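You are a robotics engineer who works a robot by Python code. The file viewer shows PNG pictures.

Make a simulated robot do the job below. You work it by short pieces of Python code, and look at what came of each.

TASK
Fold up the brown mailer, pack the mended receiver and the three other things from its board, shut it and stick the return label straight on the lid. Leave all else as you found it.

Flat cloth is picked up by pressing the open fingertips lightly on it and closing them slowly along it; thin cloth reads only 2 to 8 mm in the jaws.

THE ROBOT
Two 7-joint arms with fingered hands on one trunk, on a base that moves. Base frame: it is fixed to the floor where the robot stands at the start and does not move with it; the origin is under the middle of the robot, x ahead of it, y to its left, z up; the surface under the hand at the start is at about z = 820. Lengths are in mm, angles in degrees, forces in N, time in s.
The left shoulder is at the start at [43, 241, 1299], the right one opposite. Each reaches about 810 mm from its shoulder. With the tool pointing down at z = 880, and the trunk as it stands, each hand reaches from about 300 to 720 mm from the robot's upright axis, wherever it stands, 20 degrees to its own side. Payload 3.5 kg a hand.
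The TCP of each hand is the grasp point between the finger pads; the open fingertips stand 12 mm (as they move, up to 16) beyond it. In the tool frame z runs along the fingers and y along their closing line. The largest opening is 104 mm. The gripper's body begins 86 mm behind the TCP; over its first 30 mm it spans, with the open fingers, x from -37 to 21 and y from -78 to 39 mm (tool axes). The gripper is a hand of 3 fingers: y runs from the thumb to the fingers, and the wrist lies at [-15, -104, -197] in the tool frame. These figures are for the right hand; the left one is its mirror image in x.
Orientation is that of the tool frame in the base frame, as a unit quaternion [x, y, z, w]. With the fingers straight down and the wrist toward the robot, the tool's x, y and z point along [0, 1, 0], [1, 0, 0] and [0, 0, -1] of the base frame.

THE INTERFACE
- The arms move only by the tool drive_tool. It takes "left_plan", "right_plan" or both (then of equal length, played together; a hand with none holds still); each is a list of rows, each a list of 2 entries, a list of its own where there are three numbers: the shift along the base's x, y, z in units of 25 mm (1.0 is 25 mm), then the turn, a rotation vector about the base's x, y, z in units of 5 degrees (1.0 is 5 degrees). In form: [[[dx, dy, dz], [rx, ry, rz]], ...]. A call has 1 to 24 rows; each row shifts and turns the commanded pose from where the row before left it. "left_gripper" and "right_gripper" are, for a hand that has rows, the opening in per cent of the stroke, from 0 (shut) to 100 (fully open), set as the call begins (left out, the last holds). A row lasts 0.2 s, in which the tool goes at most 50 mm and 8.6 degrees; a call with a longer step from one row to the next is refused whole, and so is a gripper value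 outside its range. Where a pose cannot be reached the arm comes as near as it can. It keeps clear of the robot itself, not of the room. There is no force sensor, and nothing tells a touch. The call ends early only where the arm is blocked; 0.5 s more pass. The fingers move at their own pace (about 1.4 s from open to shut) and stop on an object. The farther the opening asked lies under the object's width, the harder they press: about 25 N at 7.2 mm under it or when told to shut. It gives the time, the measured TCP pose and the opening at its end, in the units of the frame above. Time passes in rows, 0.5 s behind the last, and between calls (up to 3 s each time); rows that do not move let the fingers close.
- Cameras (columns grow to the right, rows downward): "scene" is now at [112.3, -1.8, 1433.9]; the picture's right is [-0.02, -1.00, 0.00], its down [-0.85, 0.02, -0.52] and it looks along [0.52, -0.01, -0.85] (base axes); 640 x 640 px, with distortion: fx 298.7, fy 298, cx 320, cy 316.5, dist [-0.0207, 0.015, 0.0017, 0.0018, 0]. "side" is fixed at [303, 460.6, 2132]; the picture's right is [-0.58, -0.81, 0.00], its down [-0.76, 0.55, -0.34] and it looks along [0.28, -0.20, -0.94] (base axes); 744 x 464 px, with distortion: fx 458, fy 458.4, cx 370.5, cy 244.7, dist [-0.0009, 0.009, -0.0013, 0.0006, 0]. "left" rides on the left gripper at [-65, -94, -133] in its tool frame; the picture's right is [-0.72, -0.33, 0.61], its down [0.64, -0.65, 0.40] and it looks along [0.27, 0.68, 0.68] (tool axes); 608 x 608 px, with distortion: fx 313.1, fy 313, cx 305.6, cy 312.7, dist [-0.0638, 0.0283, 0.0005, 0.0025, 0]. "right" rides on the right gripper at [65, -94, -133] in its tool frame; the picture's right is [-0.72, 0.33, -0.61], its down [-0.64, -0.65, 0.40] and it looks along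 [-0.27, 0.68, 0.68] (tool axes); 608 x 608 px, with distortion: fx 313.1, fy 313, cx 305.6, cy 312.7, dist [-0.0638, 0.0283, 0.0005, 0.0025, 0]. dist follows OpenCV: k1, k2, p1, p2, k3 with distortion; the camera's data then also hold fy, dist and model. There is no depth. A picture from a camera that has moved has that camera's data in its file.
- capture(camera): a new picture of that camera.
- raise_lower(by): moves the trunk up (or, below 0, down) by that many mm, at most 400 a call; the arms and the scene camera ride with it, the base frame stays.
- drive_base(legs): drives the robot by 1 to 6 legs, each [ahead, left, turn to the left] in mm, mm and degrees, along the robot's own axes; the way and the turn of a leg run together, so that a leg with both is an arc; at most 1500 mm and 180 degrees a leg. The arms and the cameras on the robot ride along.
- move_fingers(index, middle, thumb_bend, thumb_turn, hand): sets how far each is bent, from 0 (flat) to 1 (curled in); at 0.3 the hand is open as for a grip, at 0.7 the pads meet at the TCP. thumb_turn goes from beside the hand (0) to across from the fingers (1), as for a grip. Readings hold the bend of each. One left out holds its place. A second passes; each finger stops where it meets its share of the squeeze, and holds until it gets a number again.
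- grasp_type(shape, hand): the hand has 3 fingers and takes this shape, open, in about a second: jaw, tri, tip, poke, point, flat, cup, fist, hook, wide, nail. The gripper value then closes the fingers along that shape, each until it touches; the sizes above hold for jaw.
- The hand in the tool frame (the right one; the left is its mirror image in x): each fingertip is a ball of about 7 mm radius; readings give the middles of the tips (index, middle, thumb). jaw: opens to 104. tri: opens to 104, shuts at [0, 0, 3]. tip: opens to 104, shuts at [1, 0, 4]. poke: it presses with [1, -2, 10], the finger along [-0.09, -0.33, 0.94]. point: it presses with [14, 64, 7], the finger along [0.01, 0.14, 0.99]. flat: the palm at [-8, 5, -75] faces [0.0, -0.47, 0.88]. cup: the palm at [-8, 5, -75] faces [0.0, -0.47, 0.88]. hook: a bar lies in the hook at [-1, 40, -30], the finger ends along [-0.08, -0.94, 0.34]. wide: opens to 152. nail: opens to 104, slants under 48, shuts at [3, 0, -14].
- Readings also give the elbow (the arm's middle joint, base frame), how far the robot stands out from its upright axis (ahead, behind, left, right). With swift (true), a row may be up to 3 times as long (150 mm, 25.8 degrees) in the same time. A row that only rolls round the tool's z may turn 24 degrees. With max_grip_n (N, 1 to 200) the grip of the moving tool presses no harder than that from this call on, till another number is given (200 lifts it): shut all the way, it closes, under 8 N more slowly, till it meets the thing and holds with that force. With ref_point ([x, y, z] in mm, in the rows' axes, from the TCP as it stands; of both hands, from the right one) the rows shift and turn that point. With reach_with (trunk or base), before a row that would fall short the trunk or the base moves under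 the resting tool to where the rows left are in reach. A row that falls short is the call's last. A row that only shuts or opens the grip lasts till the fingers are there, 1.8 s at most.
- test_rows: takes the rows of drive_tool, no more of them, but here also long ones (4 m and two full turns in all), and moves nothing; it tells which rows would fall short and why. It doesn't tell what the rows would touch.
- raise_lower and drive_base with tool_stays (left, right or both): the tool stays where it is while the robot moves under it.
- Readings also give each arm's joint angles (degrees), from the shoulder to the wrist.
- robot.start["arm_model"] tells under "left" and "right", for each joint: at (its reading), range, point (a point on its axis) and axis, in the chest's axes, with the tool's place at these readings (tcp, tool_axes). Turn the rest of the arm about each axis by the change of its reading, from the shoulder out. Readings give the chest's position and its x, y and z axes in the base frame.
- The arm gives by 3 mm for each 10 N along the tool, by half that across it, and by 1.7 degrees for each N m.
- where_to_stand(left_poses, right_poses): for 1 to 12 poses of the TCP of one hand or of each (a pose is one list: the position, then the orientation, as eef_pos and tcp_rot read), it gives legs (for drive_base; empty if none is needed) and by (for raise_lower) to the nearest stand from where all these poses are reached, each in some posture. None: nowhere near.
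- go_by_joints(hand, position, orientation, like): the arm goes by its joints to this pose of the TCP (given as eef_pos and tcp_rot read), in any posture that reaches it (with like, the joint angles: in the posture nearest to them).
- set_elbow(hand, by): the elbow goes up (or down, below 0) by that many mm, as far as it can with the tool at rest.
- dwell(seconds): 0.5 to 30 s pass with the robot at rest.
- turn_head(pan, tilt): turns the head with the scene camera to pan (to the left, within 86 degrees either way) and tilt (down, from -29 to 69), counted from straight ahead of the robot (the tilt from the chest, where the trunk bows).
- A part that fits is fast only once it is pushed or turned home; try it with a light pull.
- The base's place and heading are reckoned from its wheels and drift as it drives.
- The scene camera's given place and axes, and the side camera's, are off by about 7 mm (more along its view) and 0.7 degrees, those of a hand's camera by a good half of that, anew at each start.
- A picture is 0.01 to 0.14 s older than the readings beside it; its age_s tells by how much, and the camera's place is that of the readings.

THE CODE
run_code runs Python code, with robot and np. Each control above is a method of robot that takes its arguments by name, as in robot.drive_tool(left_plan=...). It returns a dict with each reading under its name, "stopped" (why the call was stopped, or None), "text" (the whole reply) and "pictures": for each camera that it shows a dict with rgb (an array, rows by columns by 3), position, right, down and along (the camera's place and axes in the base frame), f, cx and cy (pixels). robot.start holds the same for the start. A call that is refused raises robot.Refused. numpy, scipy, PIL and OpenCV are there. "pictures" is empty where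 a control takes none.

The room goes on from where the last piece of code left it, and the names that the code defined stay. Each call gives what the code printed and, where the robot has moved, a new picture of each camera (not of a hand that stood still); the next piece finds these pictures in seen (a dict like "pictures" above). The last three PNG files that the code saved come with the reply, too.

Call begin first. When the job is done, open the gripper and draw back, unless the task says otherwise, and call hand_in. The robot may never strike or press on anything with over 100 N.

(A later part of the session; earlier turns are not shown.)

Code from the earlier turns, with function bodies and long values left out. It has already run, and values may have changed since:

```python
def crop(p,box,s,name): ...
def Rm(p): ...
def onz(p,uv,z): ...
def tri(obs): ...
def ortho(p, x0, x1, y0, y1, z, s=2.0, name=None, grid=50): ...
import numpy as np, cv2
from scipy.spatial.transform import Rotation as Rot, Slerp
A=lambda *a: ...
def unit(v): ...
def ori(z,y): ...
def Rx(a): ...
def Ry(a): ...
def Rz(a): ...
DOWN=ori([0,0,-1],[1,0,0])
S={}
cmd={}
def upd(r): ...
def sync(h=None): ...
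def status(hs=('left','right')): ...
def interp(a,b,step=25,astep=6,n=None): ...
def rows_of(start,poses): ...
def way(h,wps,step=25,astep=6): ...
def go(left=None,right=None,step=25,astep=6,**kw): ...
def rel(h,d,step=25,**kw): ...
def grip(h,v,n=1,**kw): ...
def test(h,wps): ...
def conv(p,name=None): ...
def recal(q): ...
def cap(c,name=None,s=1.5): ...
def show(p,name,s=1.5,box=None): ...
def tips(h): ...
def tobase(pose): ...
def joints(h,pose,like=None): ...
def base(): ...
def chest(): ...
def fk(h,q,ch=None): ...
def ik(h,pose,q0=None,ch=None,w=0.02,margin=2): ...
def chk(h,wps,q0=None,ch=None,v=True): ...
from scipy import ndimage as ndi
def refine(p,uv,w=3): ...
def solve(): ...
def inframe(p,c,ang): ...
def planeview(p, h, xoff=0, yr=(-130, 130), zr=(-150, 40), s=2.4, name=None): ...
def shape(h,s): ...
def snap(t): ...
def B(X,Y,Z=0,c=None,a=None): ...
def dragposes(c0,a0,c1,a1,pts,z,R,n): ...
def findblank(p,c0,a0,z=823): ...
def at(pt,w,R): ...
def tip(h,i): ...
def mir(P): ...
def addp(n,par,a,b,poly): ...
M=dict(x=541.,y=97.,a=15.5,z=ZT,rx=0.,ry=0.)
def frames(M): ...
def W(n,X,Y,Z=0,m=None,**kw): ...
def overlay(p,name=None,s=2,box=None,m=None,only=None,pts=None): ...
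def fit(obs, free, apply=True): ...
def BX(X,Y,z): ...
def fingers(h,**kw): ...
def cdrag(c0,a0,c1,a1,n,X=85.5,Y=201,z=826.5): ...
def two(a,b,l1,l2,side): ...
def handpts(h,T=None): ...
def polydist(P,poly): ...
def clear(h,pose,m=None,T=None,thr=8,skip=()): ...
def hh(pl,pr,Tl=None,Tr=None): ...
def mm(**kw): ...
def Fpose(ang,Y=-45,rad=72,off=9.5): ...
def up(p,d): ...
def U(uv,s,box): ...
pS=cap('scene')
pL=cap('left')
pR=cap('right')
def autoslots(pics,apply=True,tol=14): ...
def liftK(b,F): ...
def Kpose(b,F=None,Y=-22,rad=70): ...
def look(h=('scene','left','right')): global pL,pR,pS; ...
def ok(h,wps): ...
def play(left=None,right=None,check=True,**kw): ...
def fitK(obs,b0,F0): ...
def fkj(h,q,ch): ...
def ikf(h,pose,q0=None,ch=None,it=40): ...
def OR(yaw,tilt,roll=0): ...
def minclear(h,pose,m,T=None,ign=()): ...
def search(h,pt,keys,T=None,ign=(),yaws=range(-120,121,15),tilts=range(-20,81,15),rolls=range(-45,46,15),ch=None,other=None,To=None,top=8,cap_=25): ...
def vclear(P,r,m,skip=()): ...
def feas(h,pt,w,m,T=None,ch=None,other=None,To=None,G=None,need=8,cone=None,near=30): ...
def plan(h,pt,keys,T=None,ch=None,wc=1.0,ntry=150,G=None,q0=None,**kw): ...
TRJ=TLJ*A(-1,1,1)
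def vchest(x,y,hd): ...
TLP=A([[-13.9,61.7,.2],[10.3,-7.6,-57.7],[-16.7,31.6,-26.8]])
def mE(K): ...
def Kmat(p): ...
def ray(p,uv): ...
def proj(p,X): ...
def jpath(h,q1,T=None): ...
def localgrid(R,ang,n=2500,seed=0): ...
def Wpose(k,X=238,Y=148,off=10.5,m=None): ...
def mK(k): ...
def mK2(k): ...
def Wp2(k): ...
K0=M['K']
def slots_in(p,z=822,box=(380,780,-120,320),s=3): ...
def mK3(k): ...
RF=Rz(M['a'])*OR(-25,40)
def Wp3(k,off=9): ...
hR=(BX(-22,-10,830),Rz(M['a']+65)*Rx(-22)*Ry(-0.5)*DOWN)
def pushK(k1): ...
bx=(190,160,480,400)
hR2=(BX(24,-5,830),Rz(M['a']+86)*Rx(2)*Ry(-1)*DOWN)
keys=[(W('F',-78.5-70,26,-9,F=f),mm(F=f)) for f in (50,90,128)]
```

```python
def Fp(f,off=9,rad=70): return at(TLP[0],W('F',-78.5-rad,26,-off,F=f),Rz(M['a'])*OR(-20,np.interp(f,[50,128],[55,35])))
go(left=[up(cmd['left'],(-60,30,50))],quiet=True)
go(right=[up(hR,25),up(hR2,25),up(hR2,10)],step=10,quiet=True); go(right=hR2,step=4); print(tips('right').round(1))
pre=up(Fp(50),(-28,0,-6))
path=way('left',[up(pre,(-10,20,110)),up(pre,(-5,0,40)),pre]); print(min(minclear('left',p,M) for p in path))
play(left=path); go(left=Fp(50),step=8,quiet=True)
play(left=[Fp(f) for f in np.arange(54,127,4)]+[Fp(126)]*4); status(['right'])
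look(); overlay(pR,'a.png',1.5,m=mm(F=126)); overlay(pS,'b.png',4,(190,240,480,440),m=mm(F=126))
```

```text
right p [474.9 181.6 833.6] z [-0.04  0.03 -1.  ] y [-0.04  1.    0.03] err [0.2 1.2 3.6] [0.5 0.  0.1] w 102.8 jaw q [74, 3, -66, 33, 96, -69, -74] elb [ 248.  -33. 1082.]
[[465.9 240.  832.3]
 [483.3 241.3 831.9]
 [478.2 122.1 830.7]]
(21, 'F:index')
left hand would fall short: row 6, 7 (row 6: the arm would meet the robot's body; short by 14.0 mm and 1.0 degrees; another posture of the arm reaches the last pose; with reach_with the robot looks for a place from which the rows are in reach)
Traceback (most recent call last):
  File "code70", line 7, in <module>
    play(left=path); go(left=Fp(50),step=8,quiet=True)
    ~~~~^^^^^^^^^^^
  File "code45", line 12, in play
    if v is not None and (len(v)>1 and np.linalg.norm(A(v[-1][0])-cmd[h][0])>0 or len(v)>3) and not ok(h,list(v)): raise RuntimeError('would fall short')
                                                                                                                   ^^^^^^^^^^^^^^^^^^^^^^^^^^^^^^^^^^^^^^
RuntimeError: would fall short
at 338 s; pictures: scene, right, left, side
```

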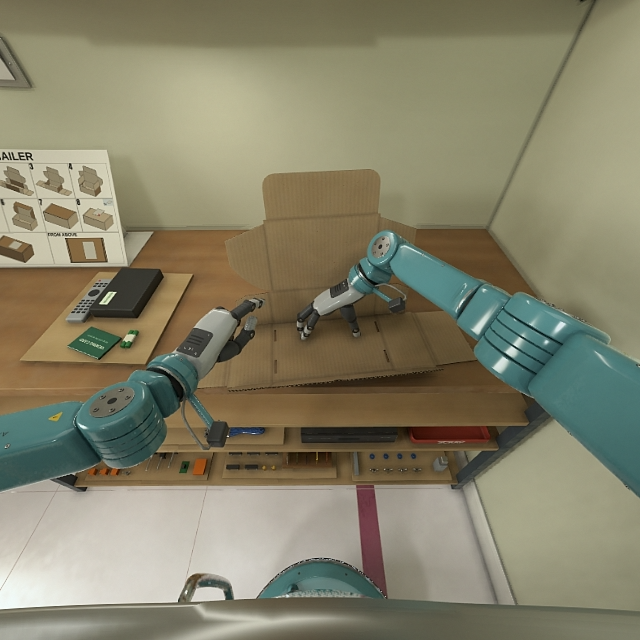

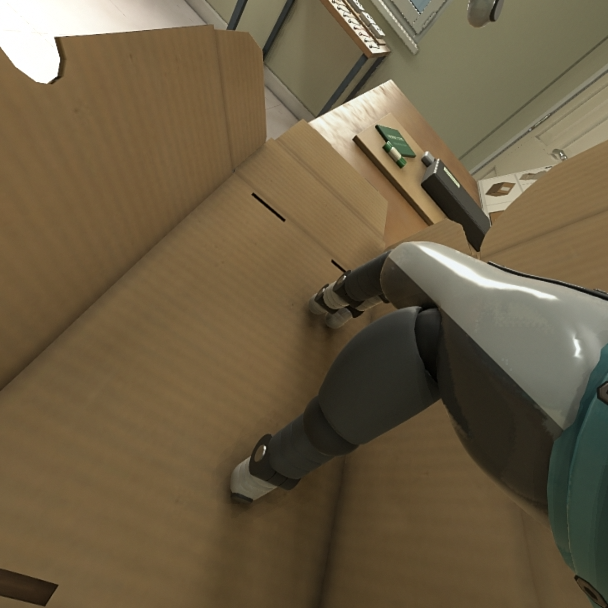

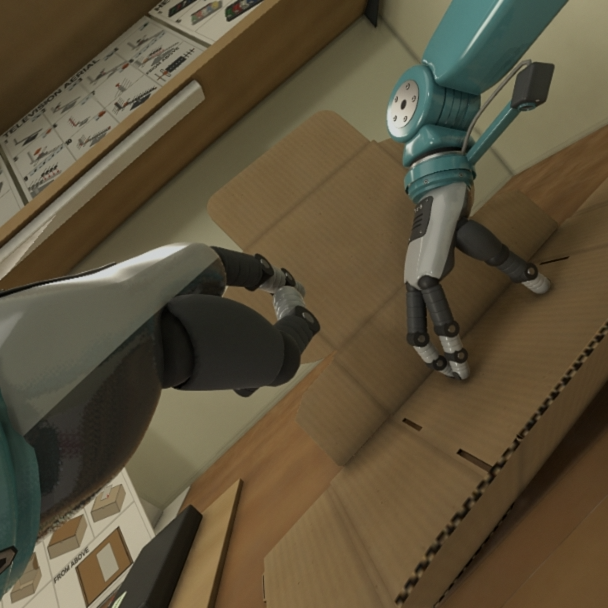

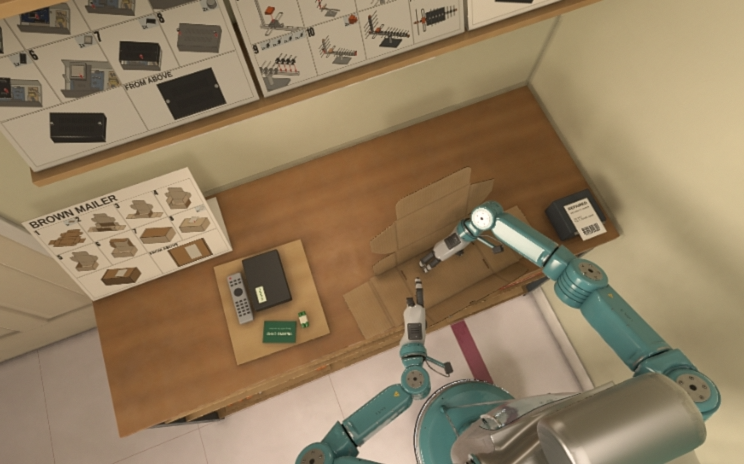

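```python
for yw in (-40,-50,-60):
    def Fp(f,off=9,rad=69): return at(TLP[0],W('F',-78.5-rad,30,-off,F=f),Rz(M['a'])*OR(np.interp(f,[50,100],[yw,-30]),np.interp(f,[50,128],[55,35])))
    pre=up(Fp(50),(-24,0,-6))
    path=way('left',[up(pre,(-5,40,85)),up(pre,(-3,10,40)),pre]); fold=[Fp(f) for f in np.arange(50,127,4)]
    cl=min(minclear('left',p,M) for p in path); cl2=min(minclear('left',Fp(f),mm(F=f),ign=('index',)) for f in (50,70,90,126))
    good=ok('left',path+fold); print(yw,cl,cl2,good,hh(fold[-1],S['right']))
    if good and cl[0]>5 and cl2[0]>3: break
else: raise RuntimeError
play(left=path); go(left=Fp(50),step=8,quiet=True)
play(left=fold+[Fp(126)]*4); status(['right'])
look(); overlay(pR,'a.png',1.5,m=mm(F=126)); overlay(pS,'b.png',4,(190,240,480,440),m=mm(F=126))
```

```text
-40 (15, 'F:index') (13, 'F:indexP') True (49, 'index', 'indexP')
left p [272.2 228.6 810.2] z [ 0.68 -0.45 -0.57] y [ 0.48 -0.31  0.82] err [ 0.2 -0.5 -1.9] [-0.3 -0.1  0.1] w 0.1 point q [22, 39, -84, 108, -91, -49, 118] elb [ 34. 611. 953.]
left p [361.  237.9 846.9] z [ 0.54 -0.24 -0.81] y [ 0.74 -0.33  0.59] err [-0.3 -2.3 -0. ] [-0.2 -0.3 -0.6] w 0.1 point q [36, 37, -76, 118, -33, -53, 78] elb [ 97. 598. 970.]
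right p [475.  181.8 833. ] z [-0.03  0.02 -1.  ] y [-0.04  1.    0.02] err [0.4 1.5 3. ] [ 0.3 -0.1  0.1] w 92.5 jaw q [74, 3, -66, 33, 96, -69, -74] elb [ 249.  -30. 1085.]
at 348 s; pictures: scene, right, left, side, a.png, b.png
```

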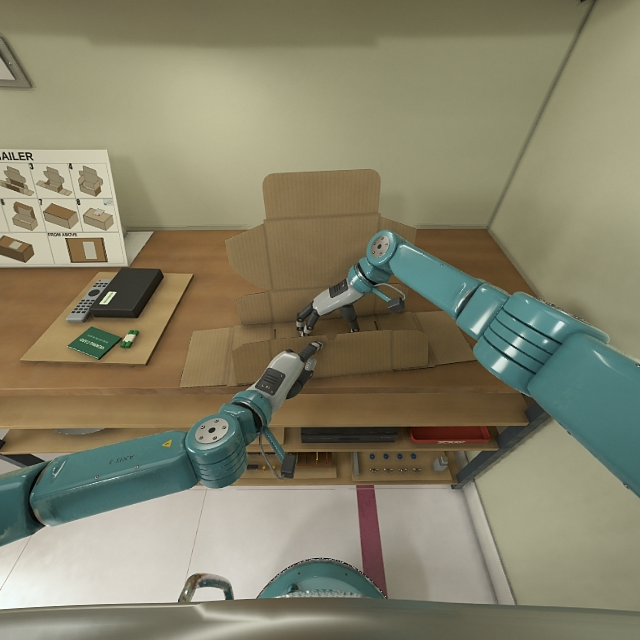

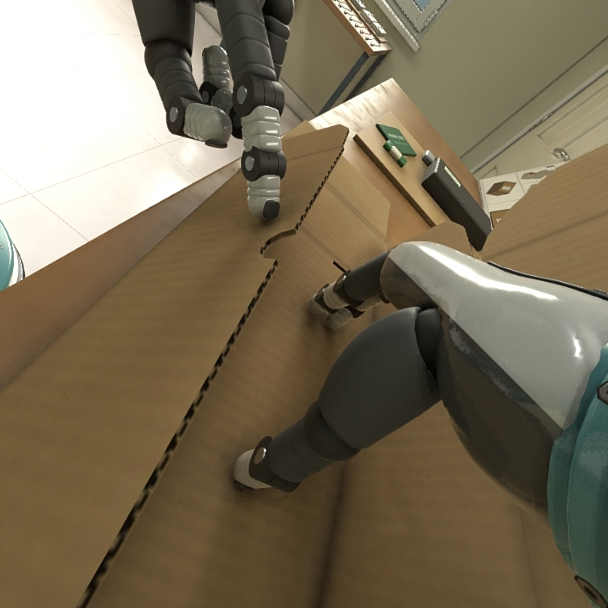

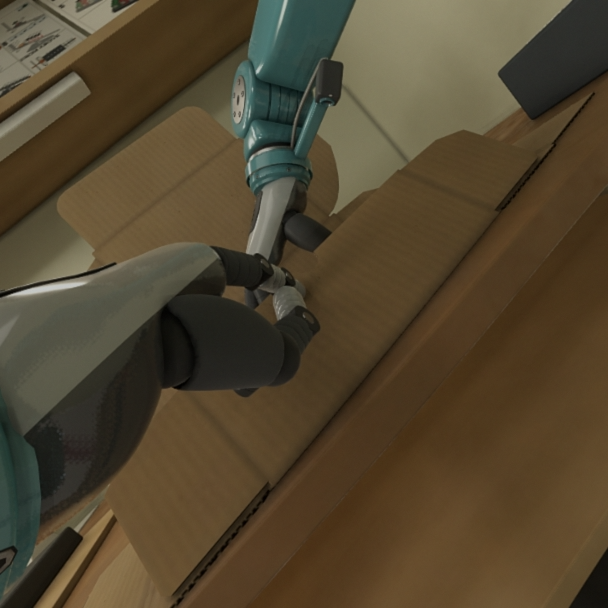

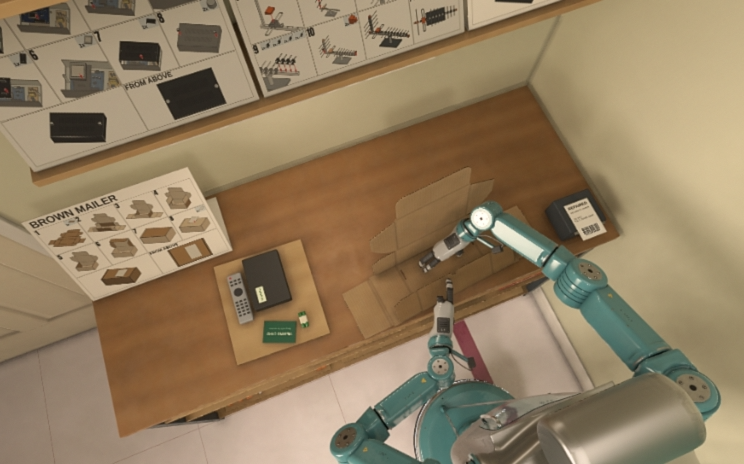

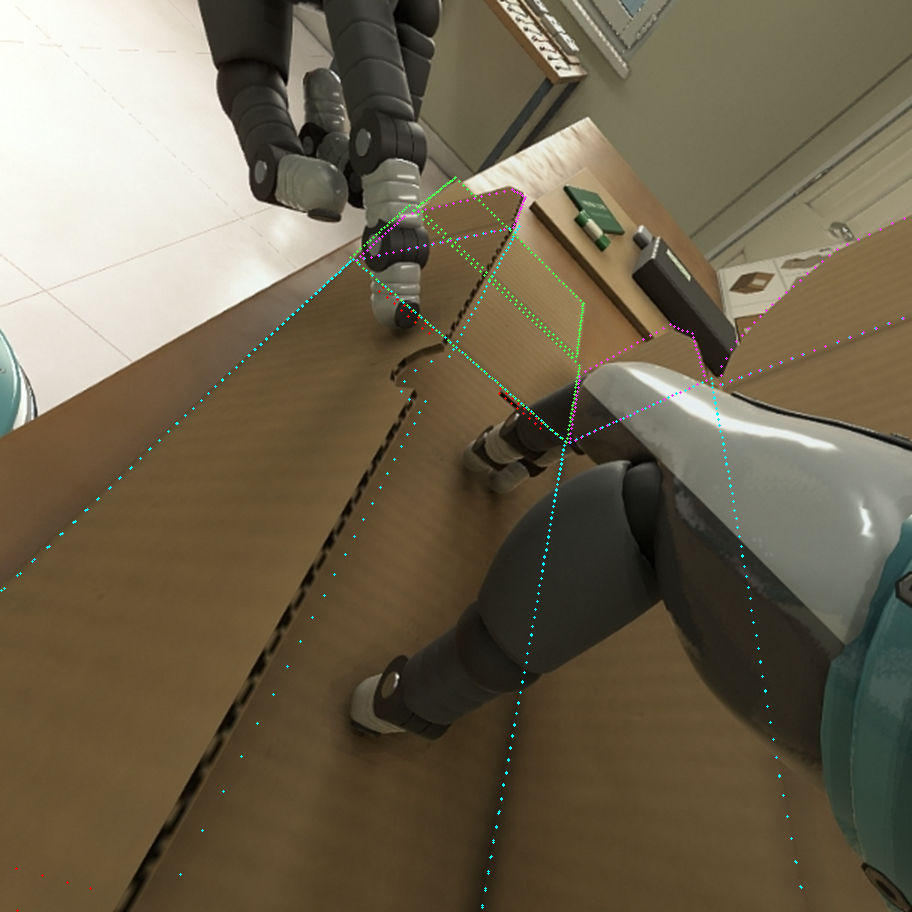

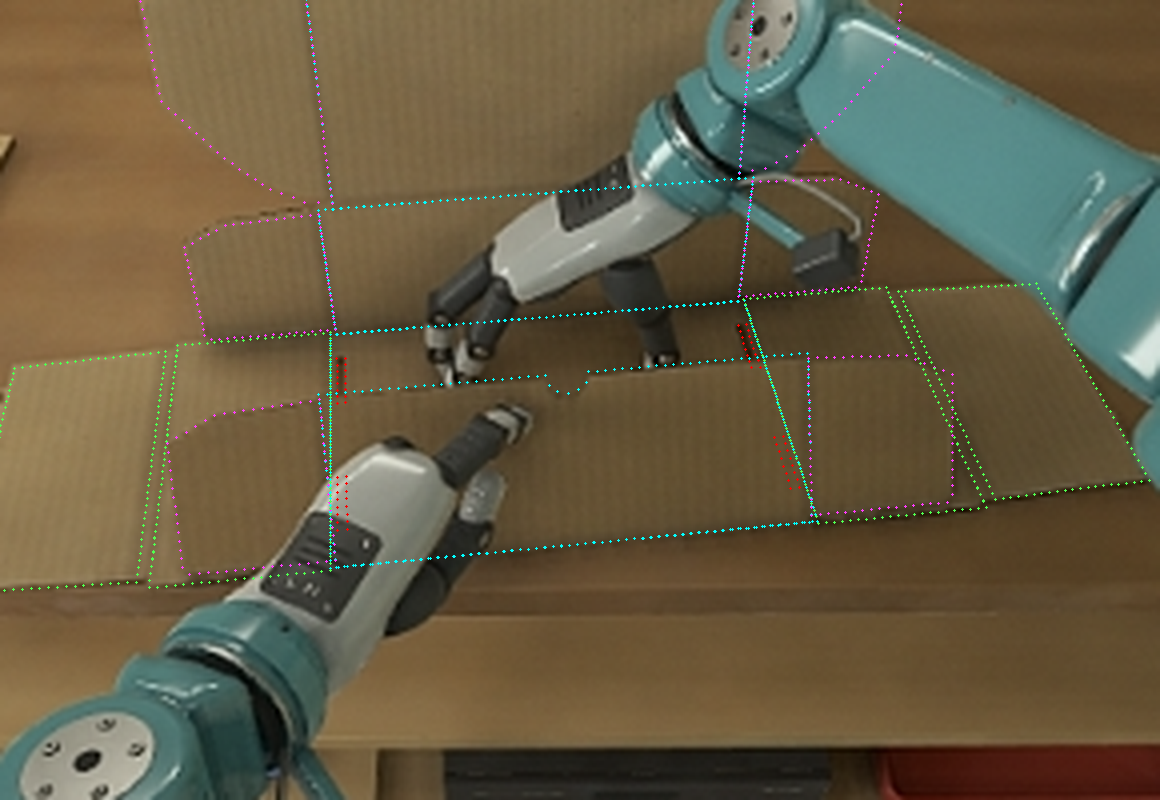

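```python
play(left=[Fp(f) for f in np.arange(121,65,-5)],quiet=True)
look(); overlay(pR,'a.png',1.5,m=mm(F=92)); overlay(pS,'b.png',4,(190,240,480,440),m=mm(F=92))
```

```text
at 353 s; pictures: scene, left, side, a.png, b.png
```

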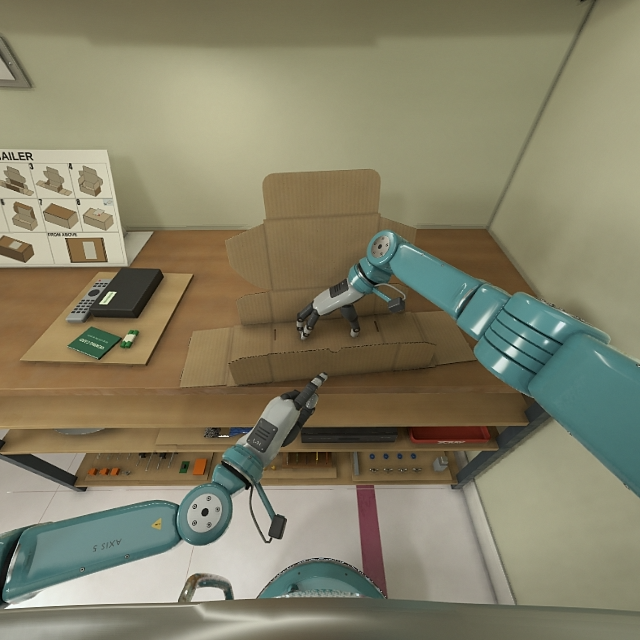

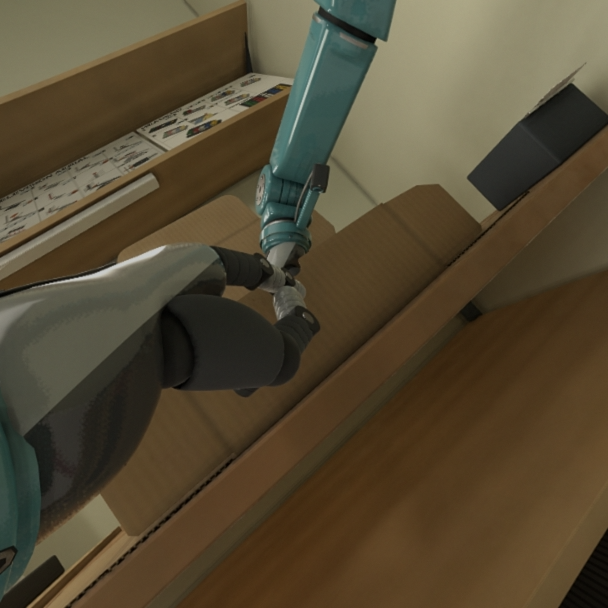

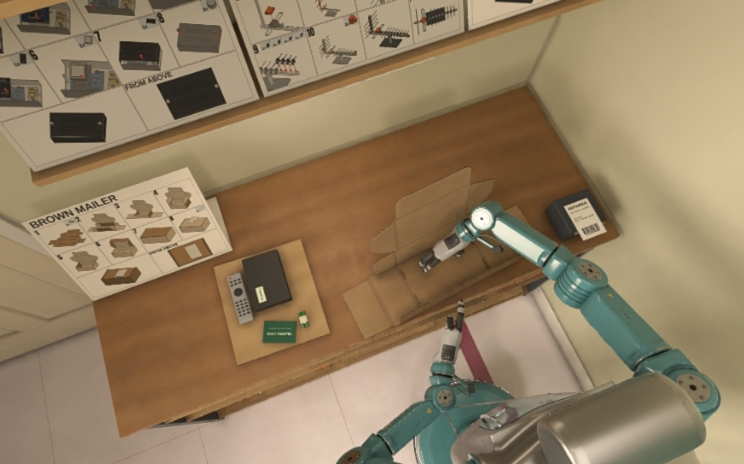

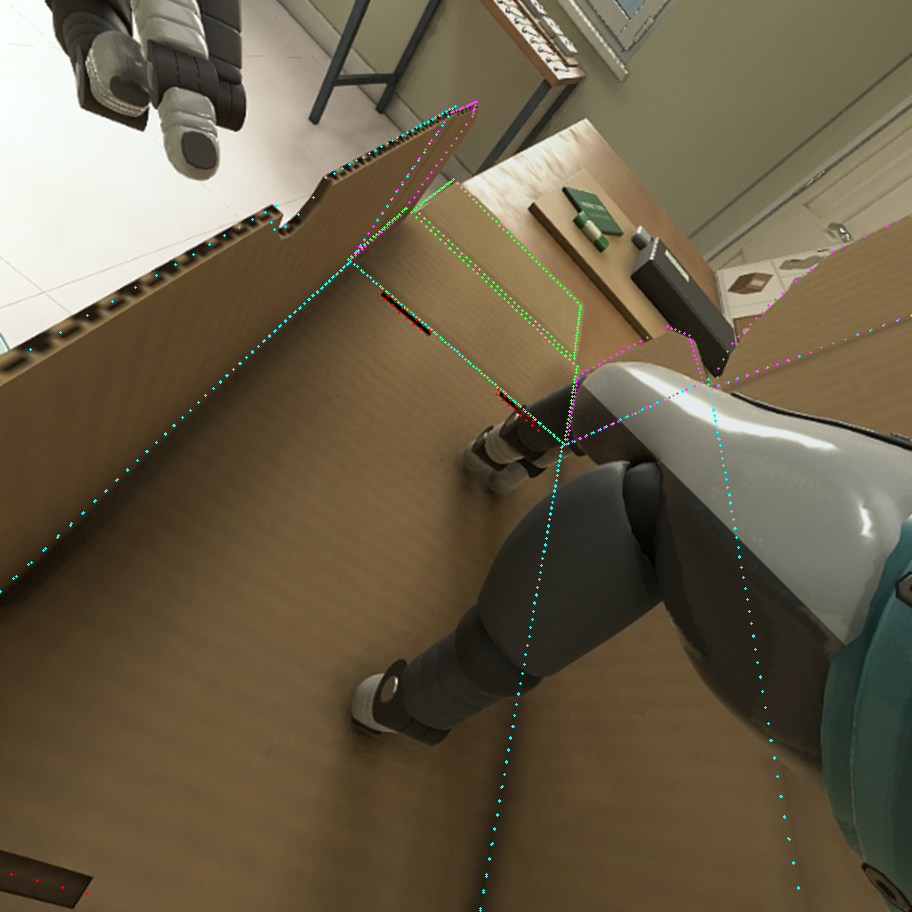

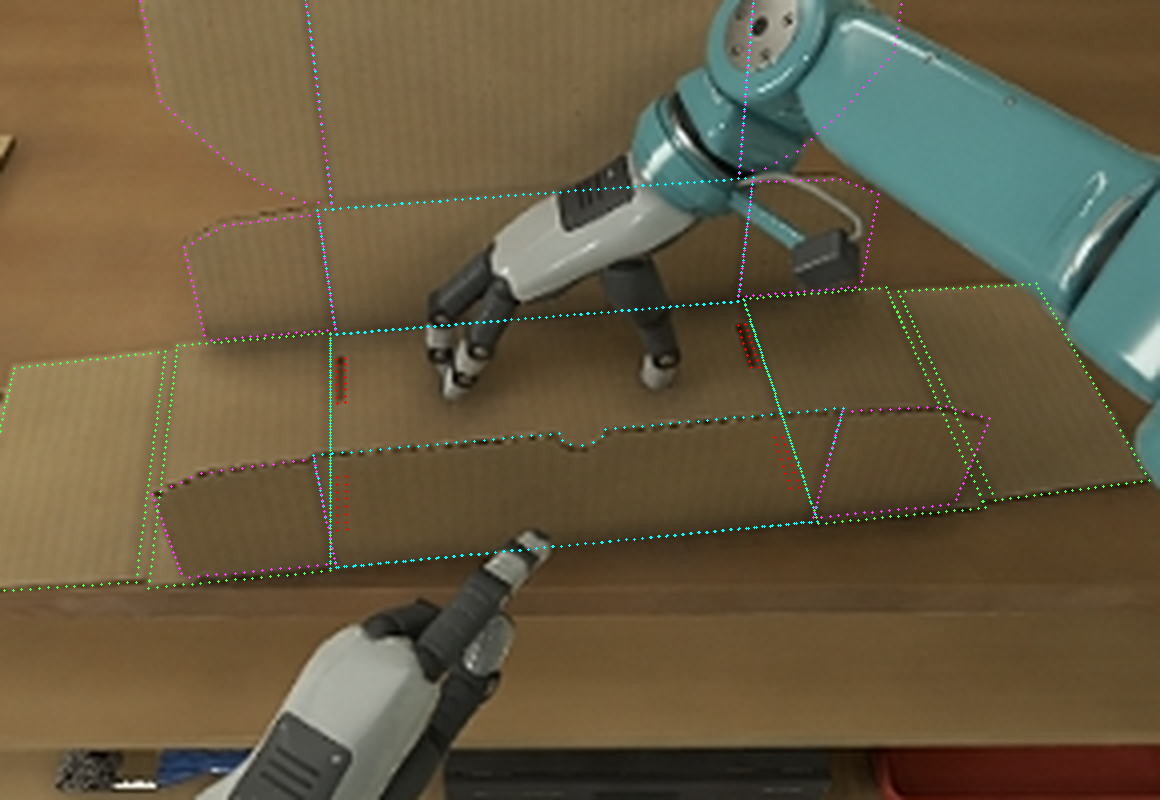

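```python
M['F']=92
def rehold(h,old,new,lift=18):
    go(**{h:[up(old,lift),up(new,lift),up(new,9)]},step=10,quiet=True); go(**{h:new},step=4,quiet=True); print(tips(h).round(1).tolist())
hR3=(BX(12,-32,829.5),Rz(M['a']+86)*Rx(0)*Ry(-1)*DOWN)
print(clear('right',hR3,mm(eFl=128,eKl=128,K=88),TRJ,thr=20))
rehold('right',hR2,hR3)
def mEF(e): return mm(eFl=e)
def mEK(e): return mm(eKl=e,K=np.interp(e,[0,30],[M['K'],87]))
es=(0,40,80,128)
Gn=localgrid(OR(-50,40),65,5000)
keys=[(W('eFl',-122,178,-9,m=mEF(e)),mEF(e)) for e in es]
RsF=plan('left',TLP[0],keys,TLP,G=Gn,need=8,near=40,other=hR3,To=TRJ)
Gn2=localgrid(OR(-80,35),75,6000)
keys=[(W('eKl',122,178,-9,m=mEK(e)),mEK(e)) for e in es]
RsK=plan('left',TLP[0],keys,TLP,G=Gn2,need=8,near=40,other=hR3,To=TRJ)
```

```text
{'base:index': -2, 'base:middle': -4, 'base:thumb': -3, 'table:index': 1, 'table:middle': -1, 'table:thumb': -1}
[[457.3, 210.2, 830.4], [475.3, 211.0, 829.7], [469.3, 92.5, 829.0]]
2778 150 | 2337 150 | 1808 150 | 810 150 | 
z [ 0.23 -0.36 -0.9 ] y [ 0.75 -0.52  0.4 ] cl 29 [47, 73, -83, 122, -24, -12, 93]
z [ 0.16 -0.4  -0.9 ] y [ 0.66 -0.63  0.4 ] cl 34 [61, 67, -90, 108, -35, 6, 107]
z [ 0.08 -0.44 -0.9 ] y [ 0.69 -0.63  0.37] cl 34 [74, 59, -103, 100, -22, 8, 104]
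z [ 0.03 -0.5  -0.87] y [ 0.6  -0.69  0.41] cl 23 [67, 52, -93, 93, -31, 16, 109]
25 25 | 469 150 | 1067 150 | 1087 150 | 
z [-0.19 -0.78 -0.6 ] y [ 0.94 -0.31  0.1 ] cl 26 [64, 44, -81, 58, -23, 43, 140]
z [-0.19 -0.78 -0.6 ] y [ 0.94 -0.31  0.1 ] cl 31 [63, 52, -85, 75, -21, 33, 139]
z [-0.19 -0.78 -0.6 ] y [ 0.94 -0.31  0.1 ] cl 26 [67, 53, -94, 85, -12, 24, 134]
z [-0.27 -0.73 -0.63] y [ 0.92 -0.38  0.05] cl 34 [85, 43, -118, 82, 10, 22, 123]
at 357 s; pictures: scene, right, side
```

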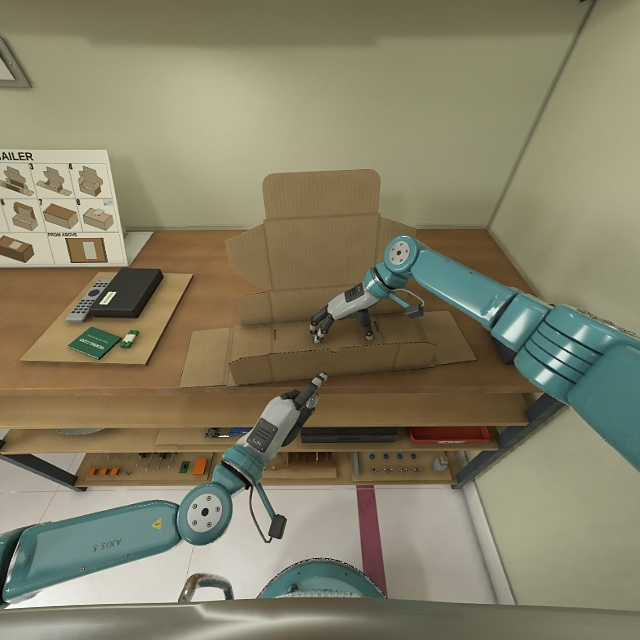

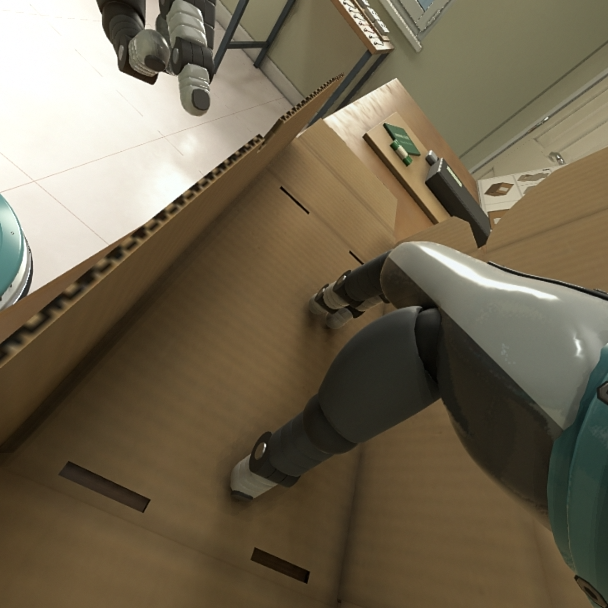

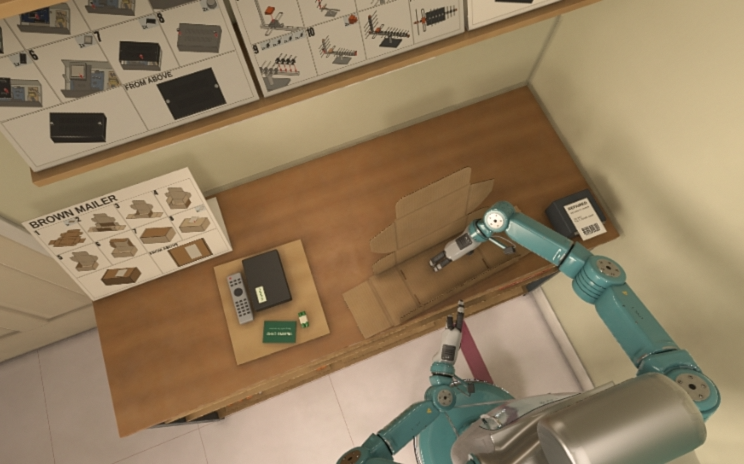

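```python
def pathmin(h,path,m=None,T=None,ign=()):
    return min(minclear(h,p,M if m is None else m,T,ign) for p in path)
def other(h): return 'right' if h=='left' else 'left'
def hhmin(h,path):
    o=S[other(h)]; return min((hh(p,o) if h=='left' else hh(o,p)) for p in path)
def safe(h,wps,need=6,m=None,step=25,astep=6,**kw):
    path=way(h,wps,step,astep); c=pathmin(h,path,m); d=hhmin(h,path)
    if c[0]<need or d[0]<12: print('NOT CLEAR',c,d,[minclear(h,p,M if m is None else m)[0] for p in path]); raise RuntimeError('clearance')
    return play(**{h:path},**kw)
SE=Slerp(es,Rot.concatenate(RsF))
def Ep(e,off=9): return at(TLP[0],W('eFl',-118,178,-off,m=mEF(e)),SE(np.clip(e,0,128)))
safe('left',[up(cmd['left'],(-15,60,10)),up(Ep(0,30),(-12,0,10)),Ep(0,20)])
play(left=[Ep(e) for e in np.arange(0,128,6.35)]+[Ep(127)]*3)
look(); overlay(pR,'a.png',1.5,m=mEF(127))
play(left=[Ep(e) for e in np.arange(120,64,-8)],quiet=True)
look(); overlay(pS,'b.png',4,(190,240,480,440),m=mEF(93))
```

```text
left p [297.5 389.5 834. ] z [ 0.23 -0.37 -0.9 ] y [ 0.75 -0.52  0.41] err [ 1.5 -2.1 -0.8] [-0.1 -0.   0.1] w 96.0 point q [45, 73, -83, 123, -27, -13, 95] elb [  37.  720. 1107.]
left p [389.9 321.  830.2] z [ 0.03 -0.49 -0.87] y [ 0.61 -0.68  0.41] err [ 1.5 -0.3 -0.1] [0.  0.1 0. ] w 96.0 point q [70, 51, -98, 92, -20, 15, 100] elb [ 153.  656. 1093.]
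at 368 s; pictures: scene, right, left, side, a.png, b.png
```

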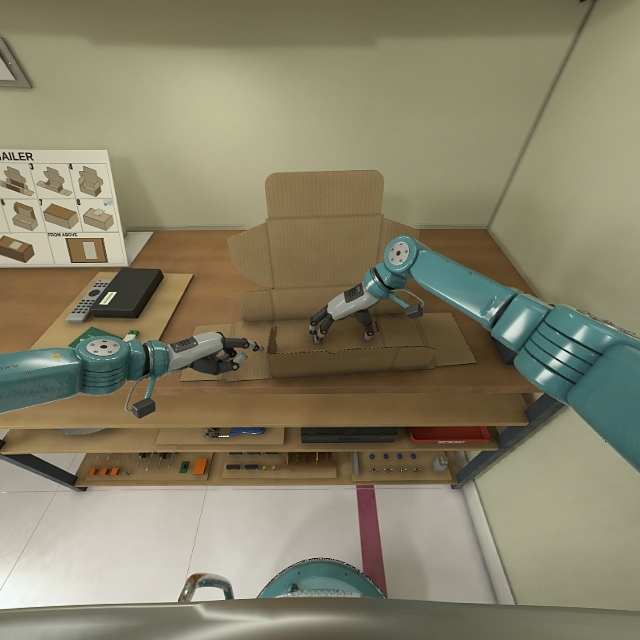

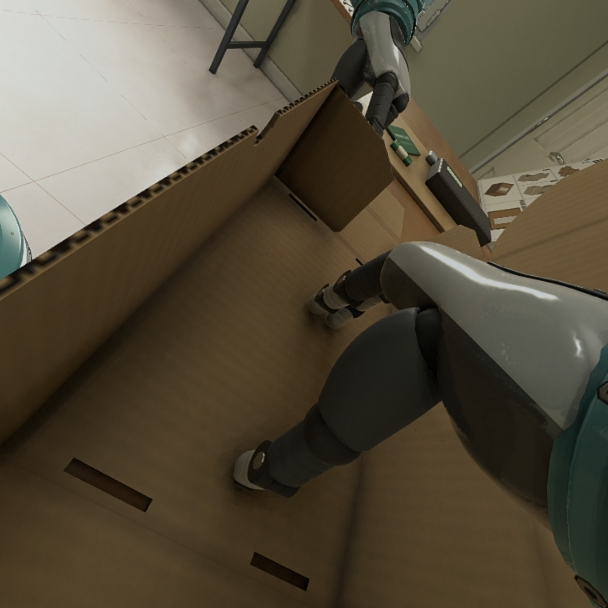

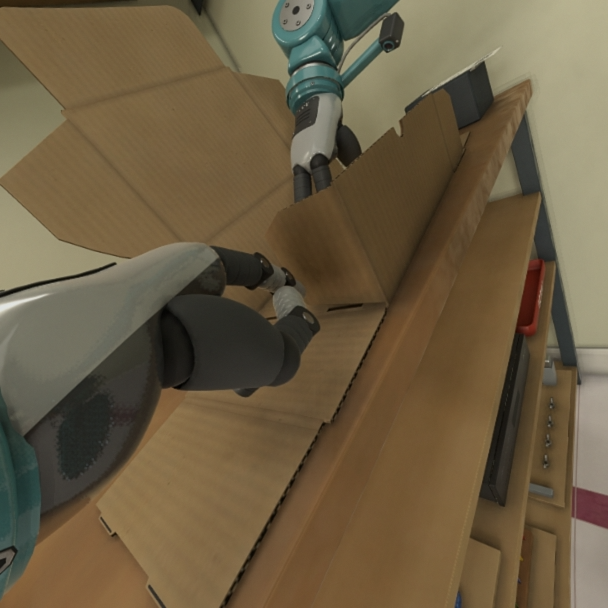

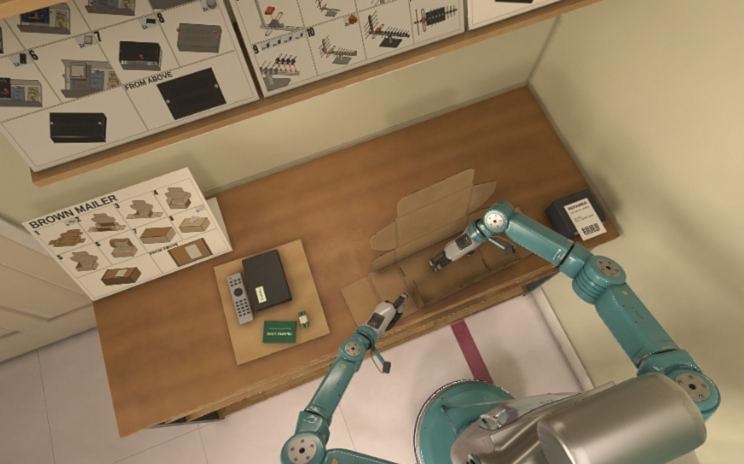

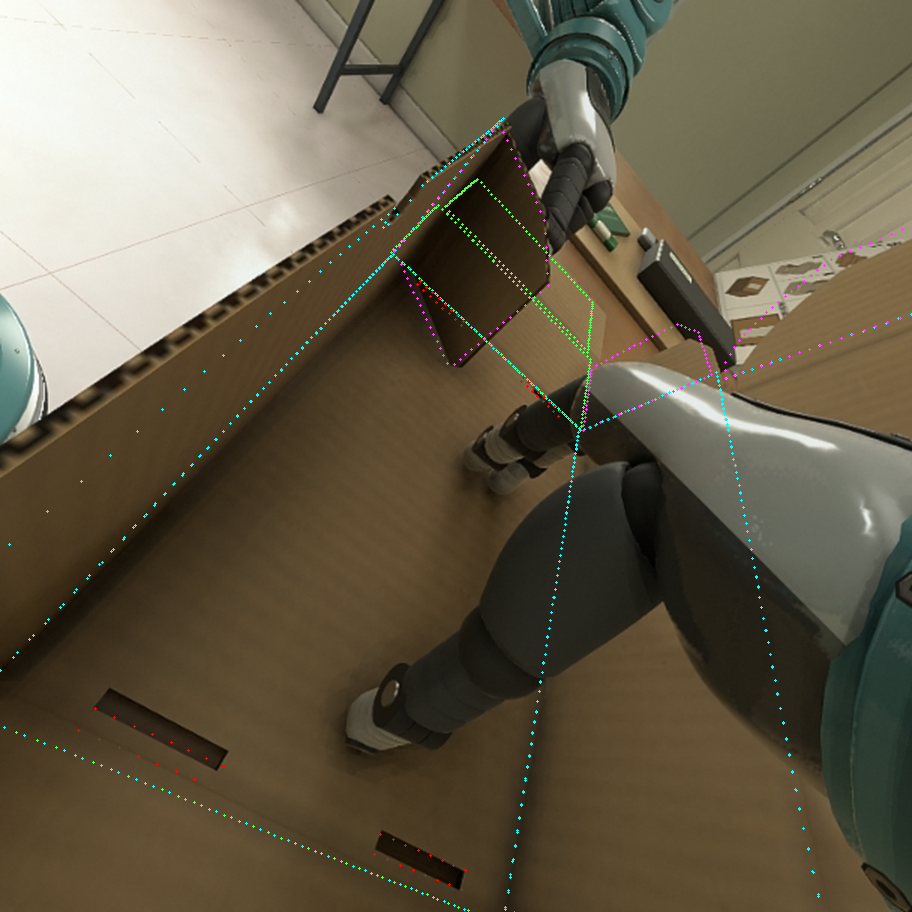

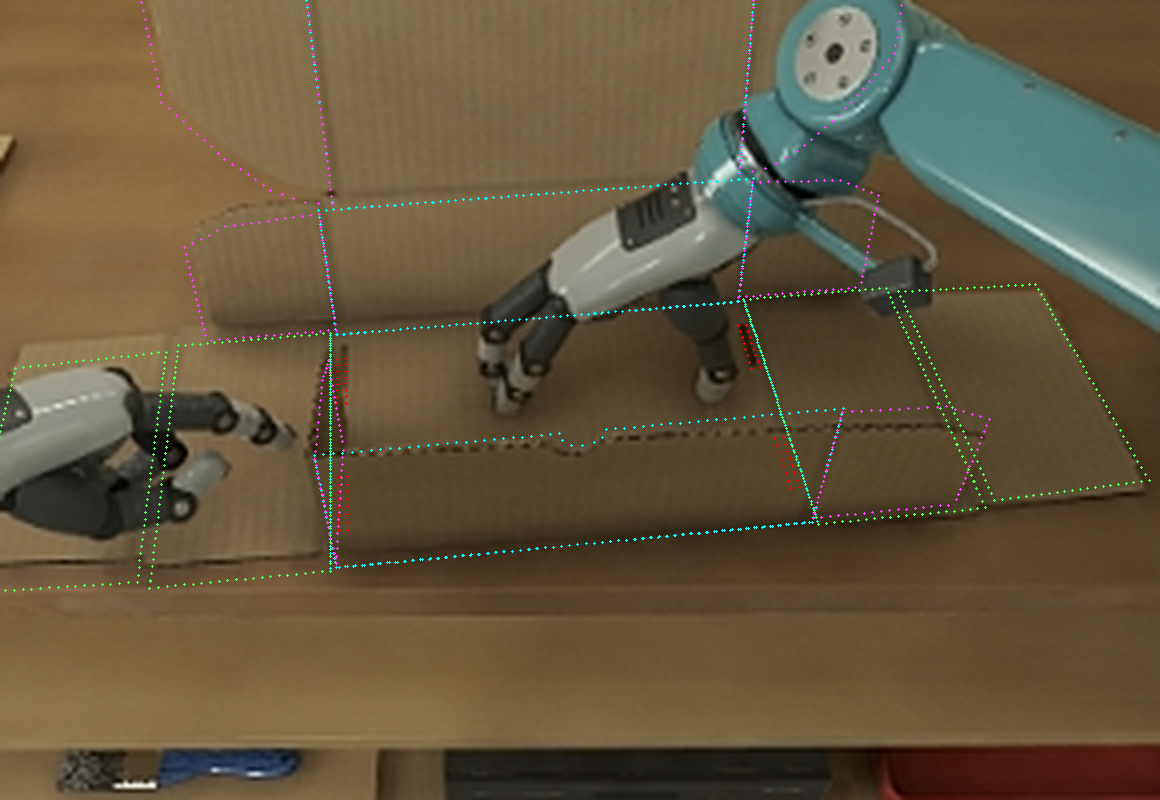

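```python
b4=(190,240,480,440)
fit([(pS,'Il',(73,302.5),U((23,345),4,b4)),(pS,'Ir',(-73,-302.5),U((1145,490),4,b4)),(pS,'base',(-78.5,123),U((330,553),4,b4)),(pR,'base',(-41.5,-116.6,1.4),(108,484)),(pR,'base',(41.5,-116.6,1.4),(280,571)),(pL,'base',(-80,123),(386,306)),(pL,'Sl',(-80,211),(332,421)),
 (pS,'F',(-166.5,120),U((308,453),4,b4)),(pS,'F',(-166.5,-10.5),U((603,438),4,b4)),(pR,'F',(-166.5,120),(337,82)),(pR,'eFl',(-149,194),(393,178)),(pR,'eFl',(-84,193),(339,232))],['x','y','a','F','eFl'])
SK=Slerp(es,Rot.concatenate(RsK))
def EKp(e,off=9): return at(TLP[0],W('eKl',118,177,-off,m=mEK(e)),SK(np.clip(e,0,128)))
pre=EKp(0,20); side=up(pre,(-5,48,12))
hR3=up(hR3,-1.5); go(right=hR3,quiet=True)
safe('left',[up(cmd['left'],(20,70,25)),up(side,(-50,10,5)),side,pre])
print(pathmin('left',[EKp(0)],mEK(0),ign=('index',)))
play(left=[EKp(e) for e in np.arange(0,126,6.25)]+[EKp(125)]*3)
look(); overlay(pR,'a.png',1.5,m=mEK(125))
play(left=[EKp(e) for e in np.arange(118,64,-8)],quiet=True)
look(); overlay(pS,'b.png',4,b4,m=mEK(93))
```

```text
{'x': 453.9, 'y': 184.7, 'a': 3.8, 'F': 87.4, 'eFl': 95.5} res [[0.4, -0.0], [0.9, 2.0], [-2.4, -0.1], [1.0, -0.3], [0.5, 0.1], [2.8, -2.5], [-2.1, -3.2], [-1.5, -0.2], [-1.9, -0.2], [3.3, -4.2], [2.0, 0.4], [-2.2, -1.0]]
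left p [491.  393.1 838.2] z [-0.19 -0.78 -0.6 ] y [ 0.95 -0.31  0.1 ] err [-0.3 -2.1 -2.6] [-0.1  0.   0.1] w 96.0 point q [72, 37, -99, 46, -3, 46, 129] elb [ 197.  601. 1081.]
(12, 'eKl:indexP')
left p [425.2 311.6 850.2] z [-0.26 -0.73 -0.63] y [ 0.93 -0.37  0.05] err [2.5 0.1 0.2] [0.1 0.  0.2] w 96.0 point q [78, 44, -107, 78, -6, 24, 135] elb [ 189.  629. 1109.]
at 383 s; pictures: scene, left, side, a.png, b.png
```

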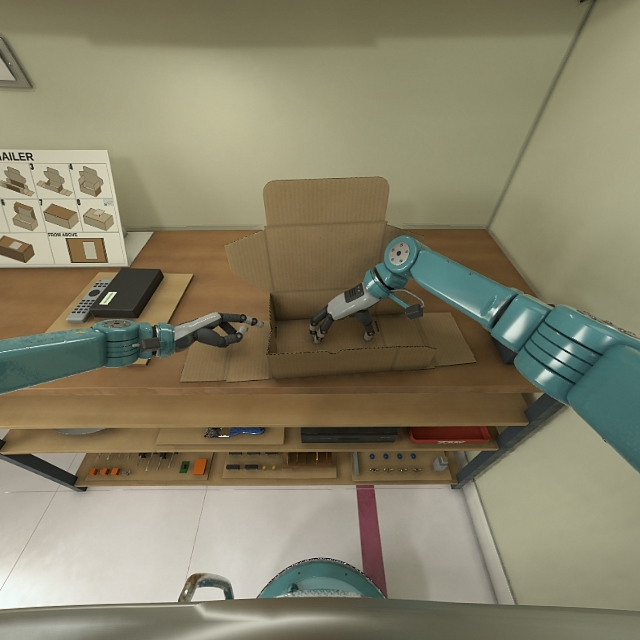

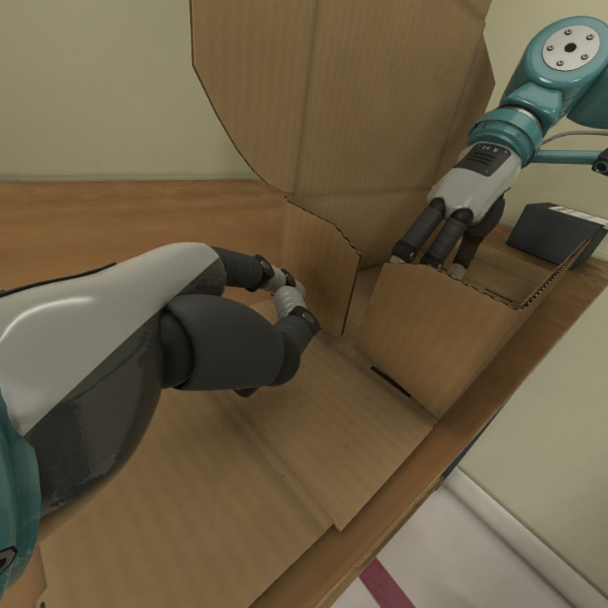

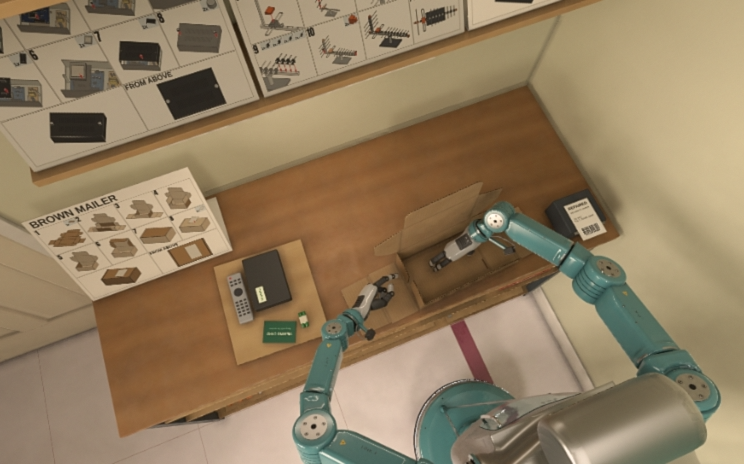

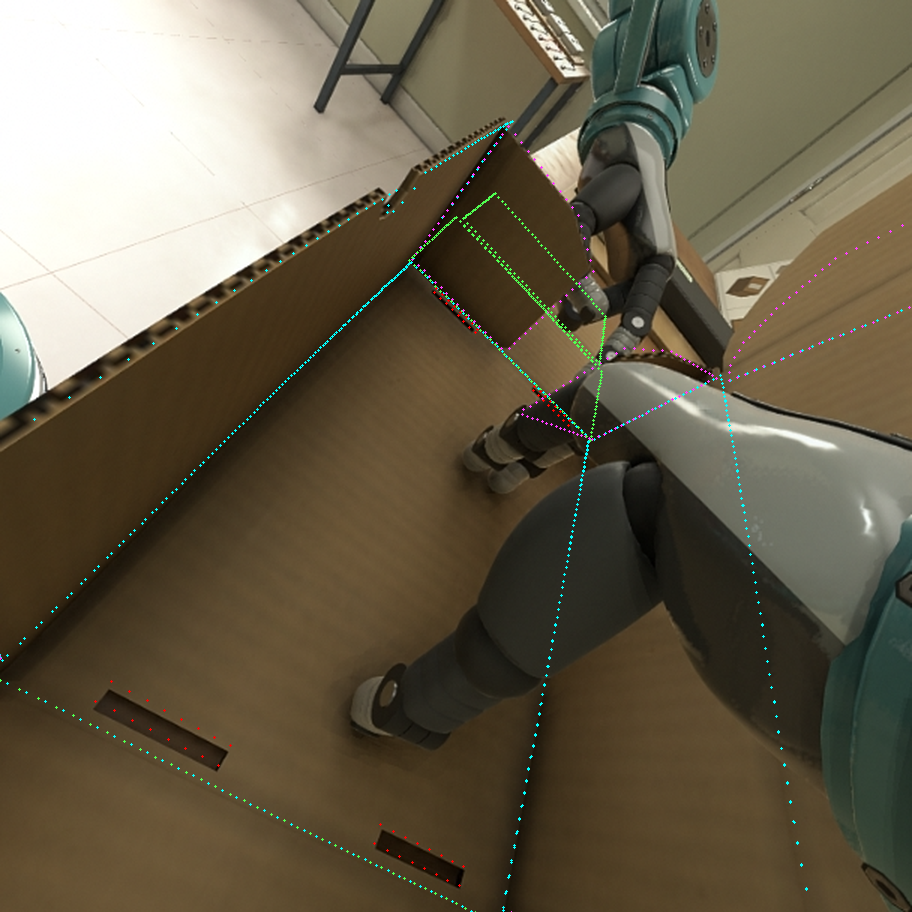

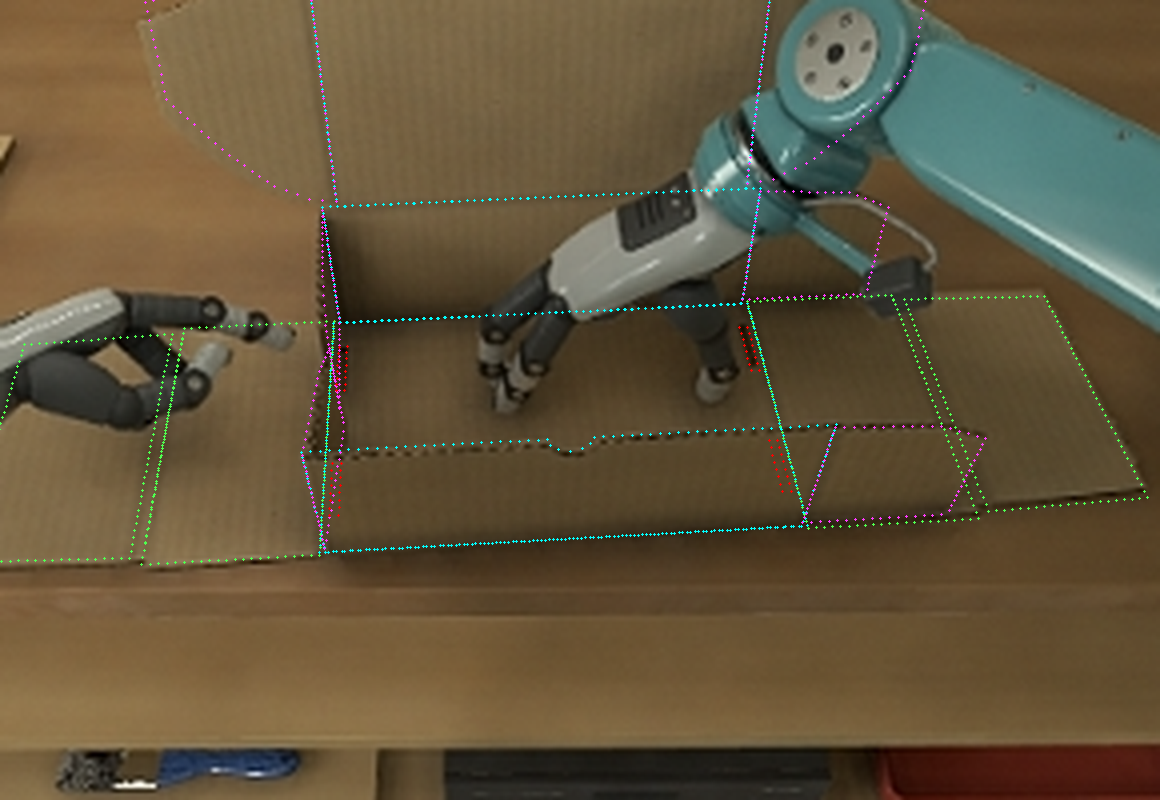

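```python
play(left=[EKp(e) for e in list(np.arange(80,130,7))+[129.5]*3+list(np.arange(120,64,-9))],quiet=True)
M.update(eKl=93,K=87.5)
safe('left',[up(cmd['left'],(-25,50,30)),(A(400,420,1000),OR(-60,15))],quiet=True)
shape('left','jaw')
go(right=up(hR3,14),step=4,quiet=True); safe('right',[up(hR3,(0,10,110)),(A(400,-20,1000),OR(60,15))],need=2)
shape('right','point'); grip('left',100,n=5,quiet=True)
autoslots(look()); overlay(pR,'a.png',1.5); overlay(pL,'b.png',1.5)
```

```text
jaw [[-5.9, 58.1, 2.8], [10.9, 55.1, 3.8], [-1.2, -53.3, 2.8]] [0.31, 0.33, 0.33, 0.97] 95.0
right p [400.5 -17.8 998.9] z [ 0.13  0.22 -0.97] y [0.48 0.84 0.26] err [ 0.5  2.2 -1.1] [0.  0.2 0.1] w 98.3 jaw q [64, 65, -54, 108, 102, -51, -29] elb [  99. -304. 1126.]
point [[14.5, 68.4, -1.1], [-10.1, -8.0, -52.3], [21.5, 39.8, -23.3]] [0.25, 0.97, 0.06, 0.38] 0.1
pose [455.8 184.7   4.3] n 6 res 1.9
at 401 s; pictures: scene, right, left, side, a.png, b.png
```

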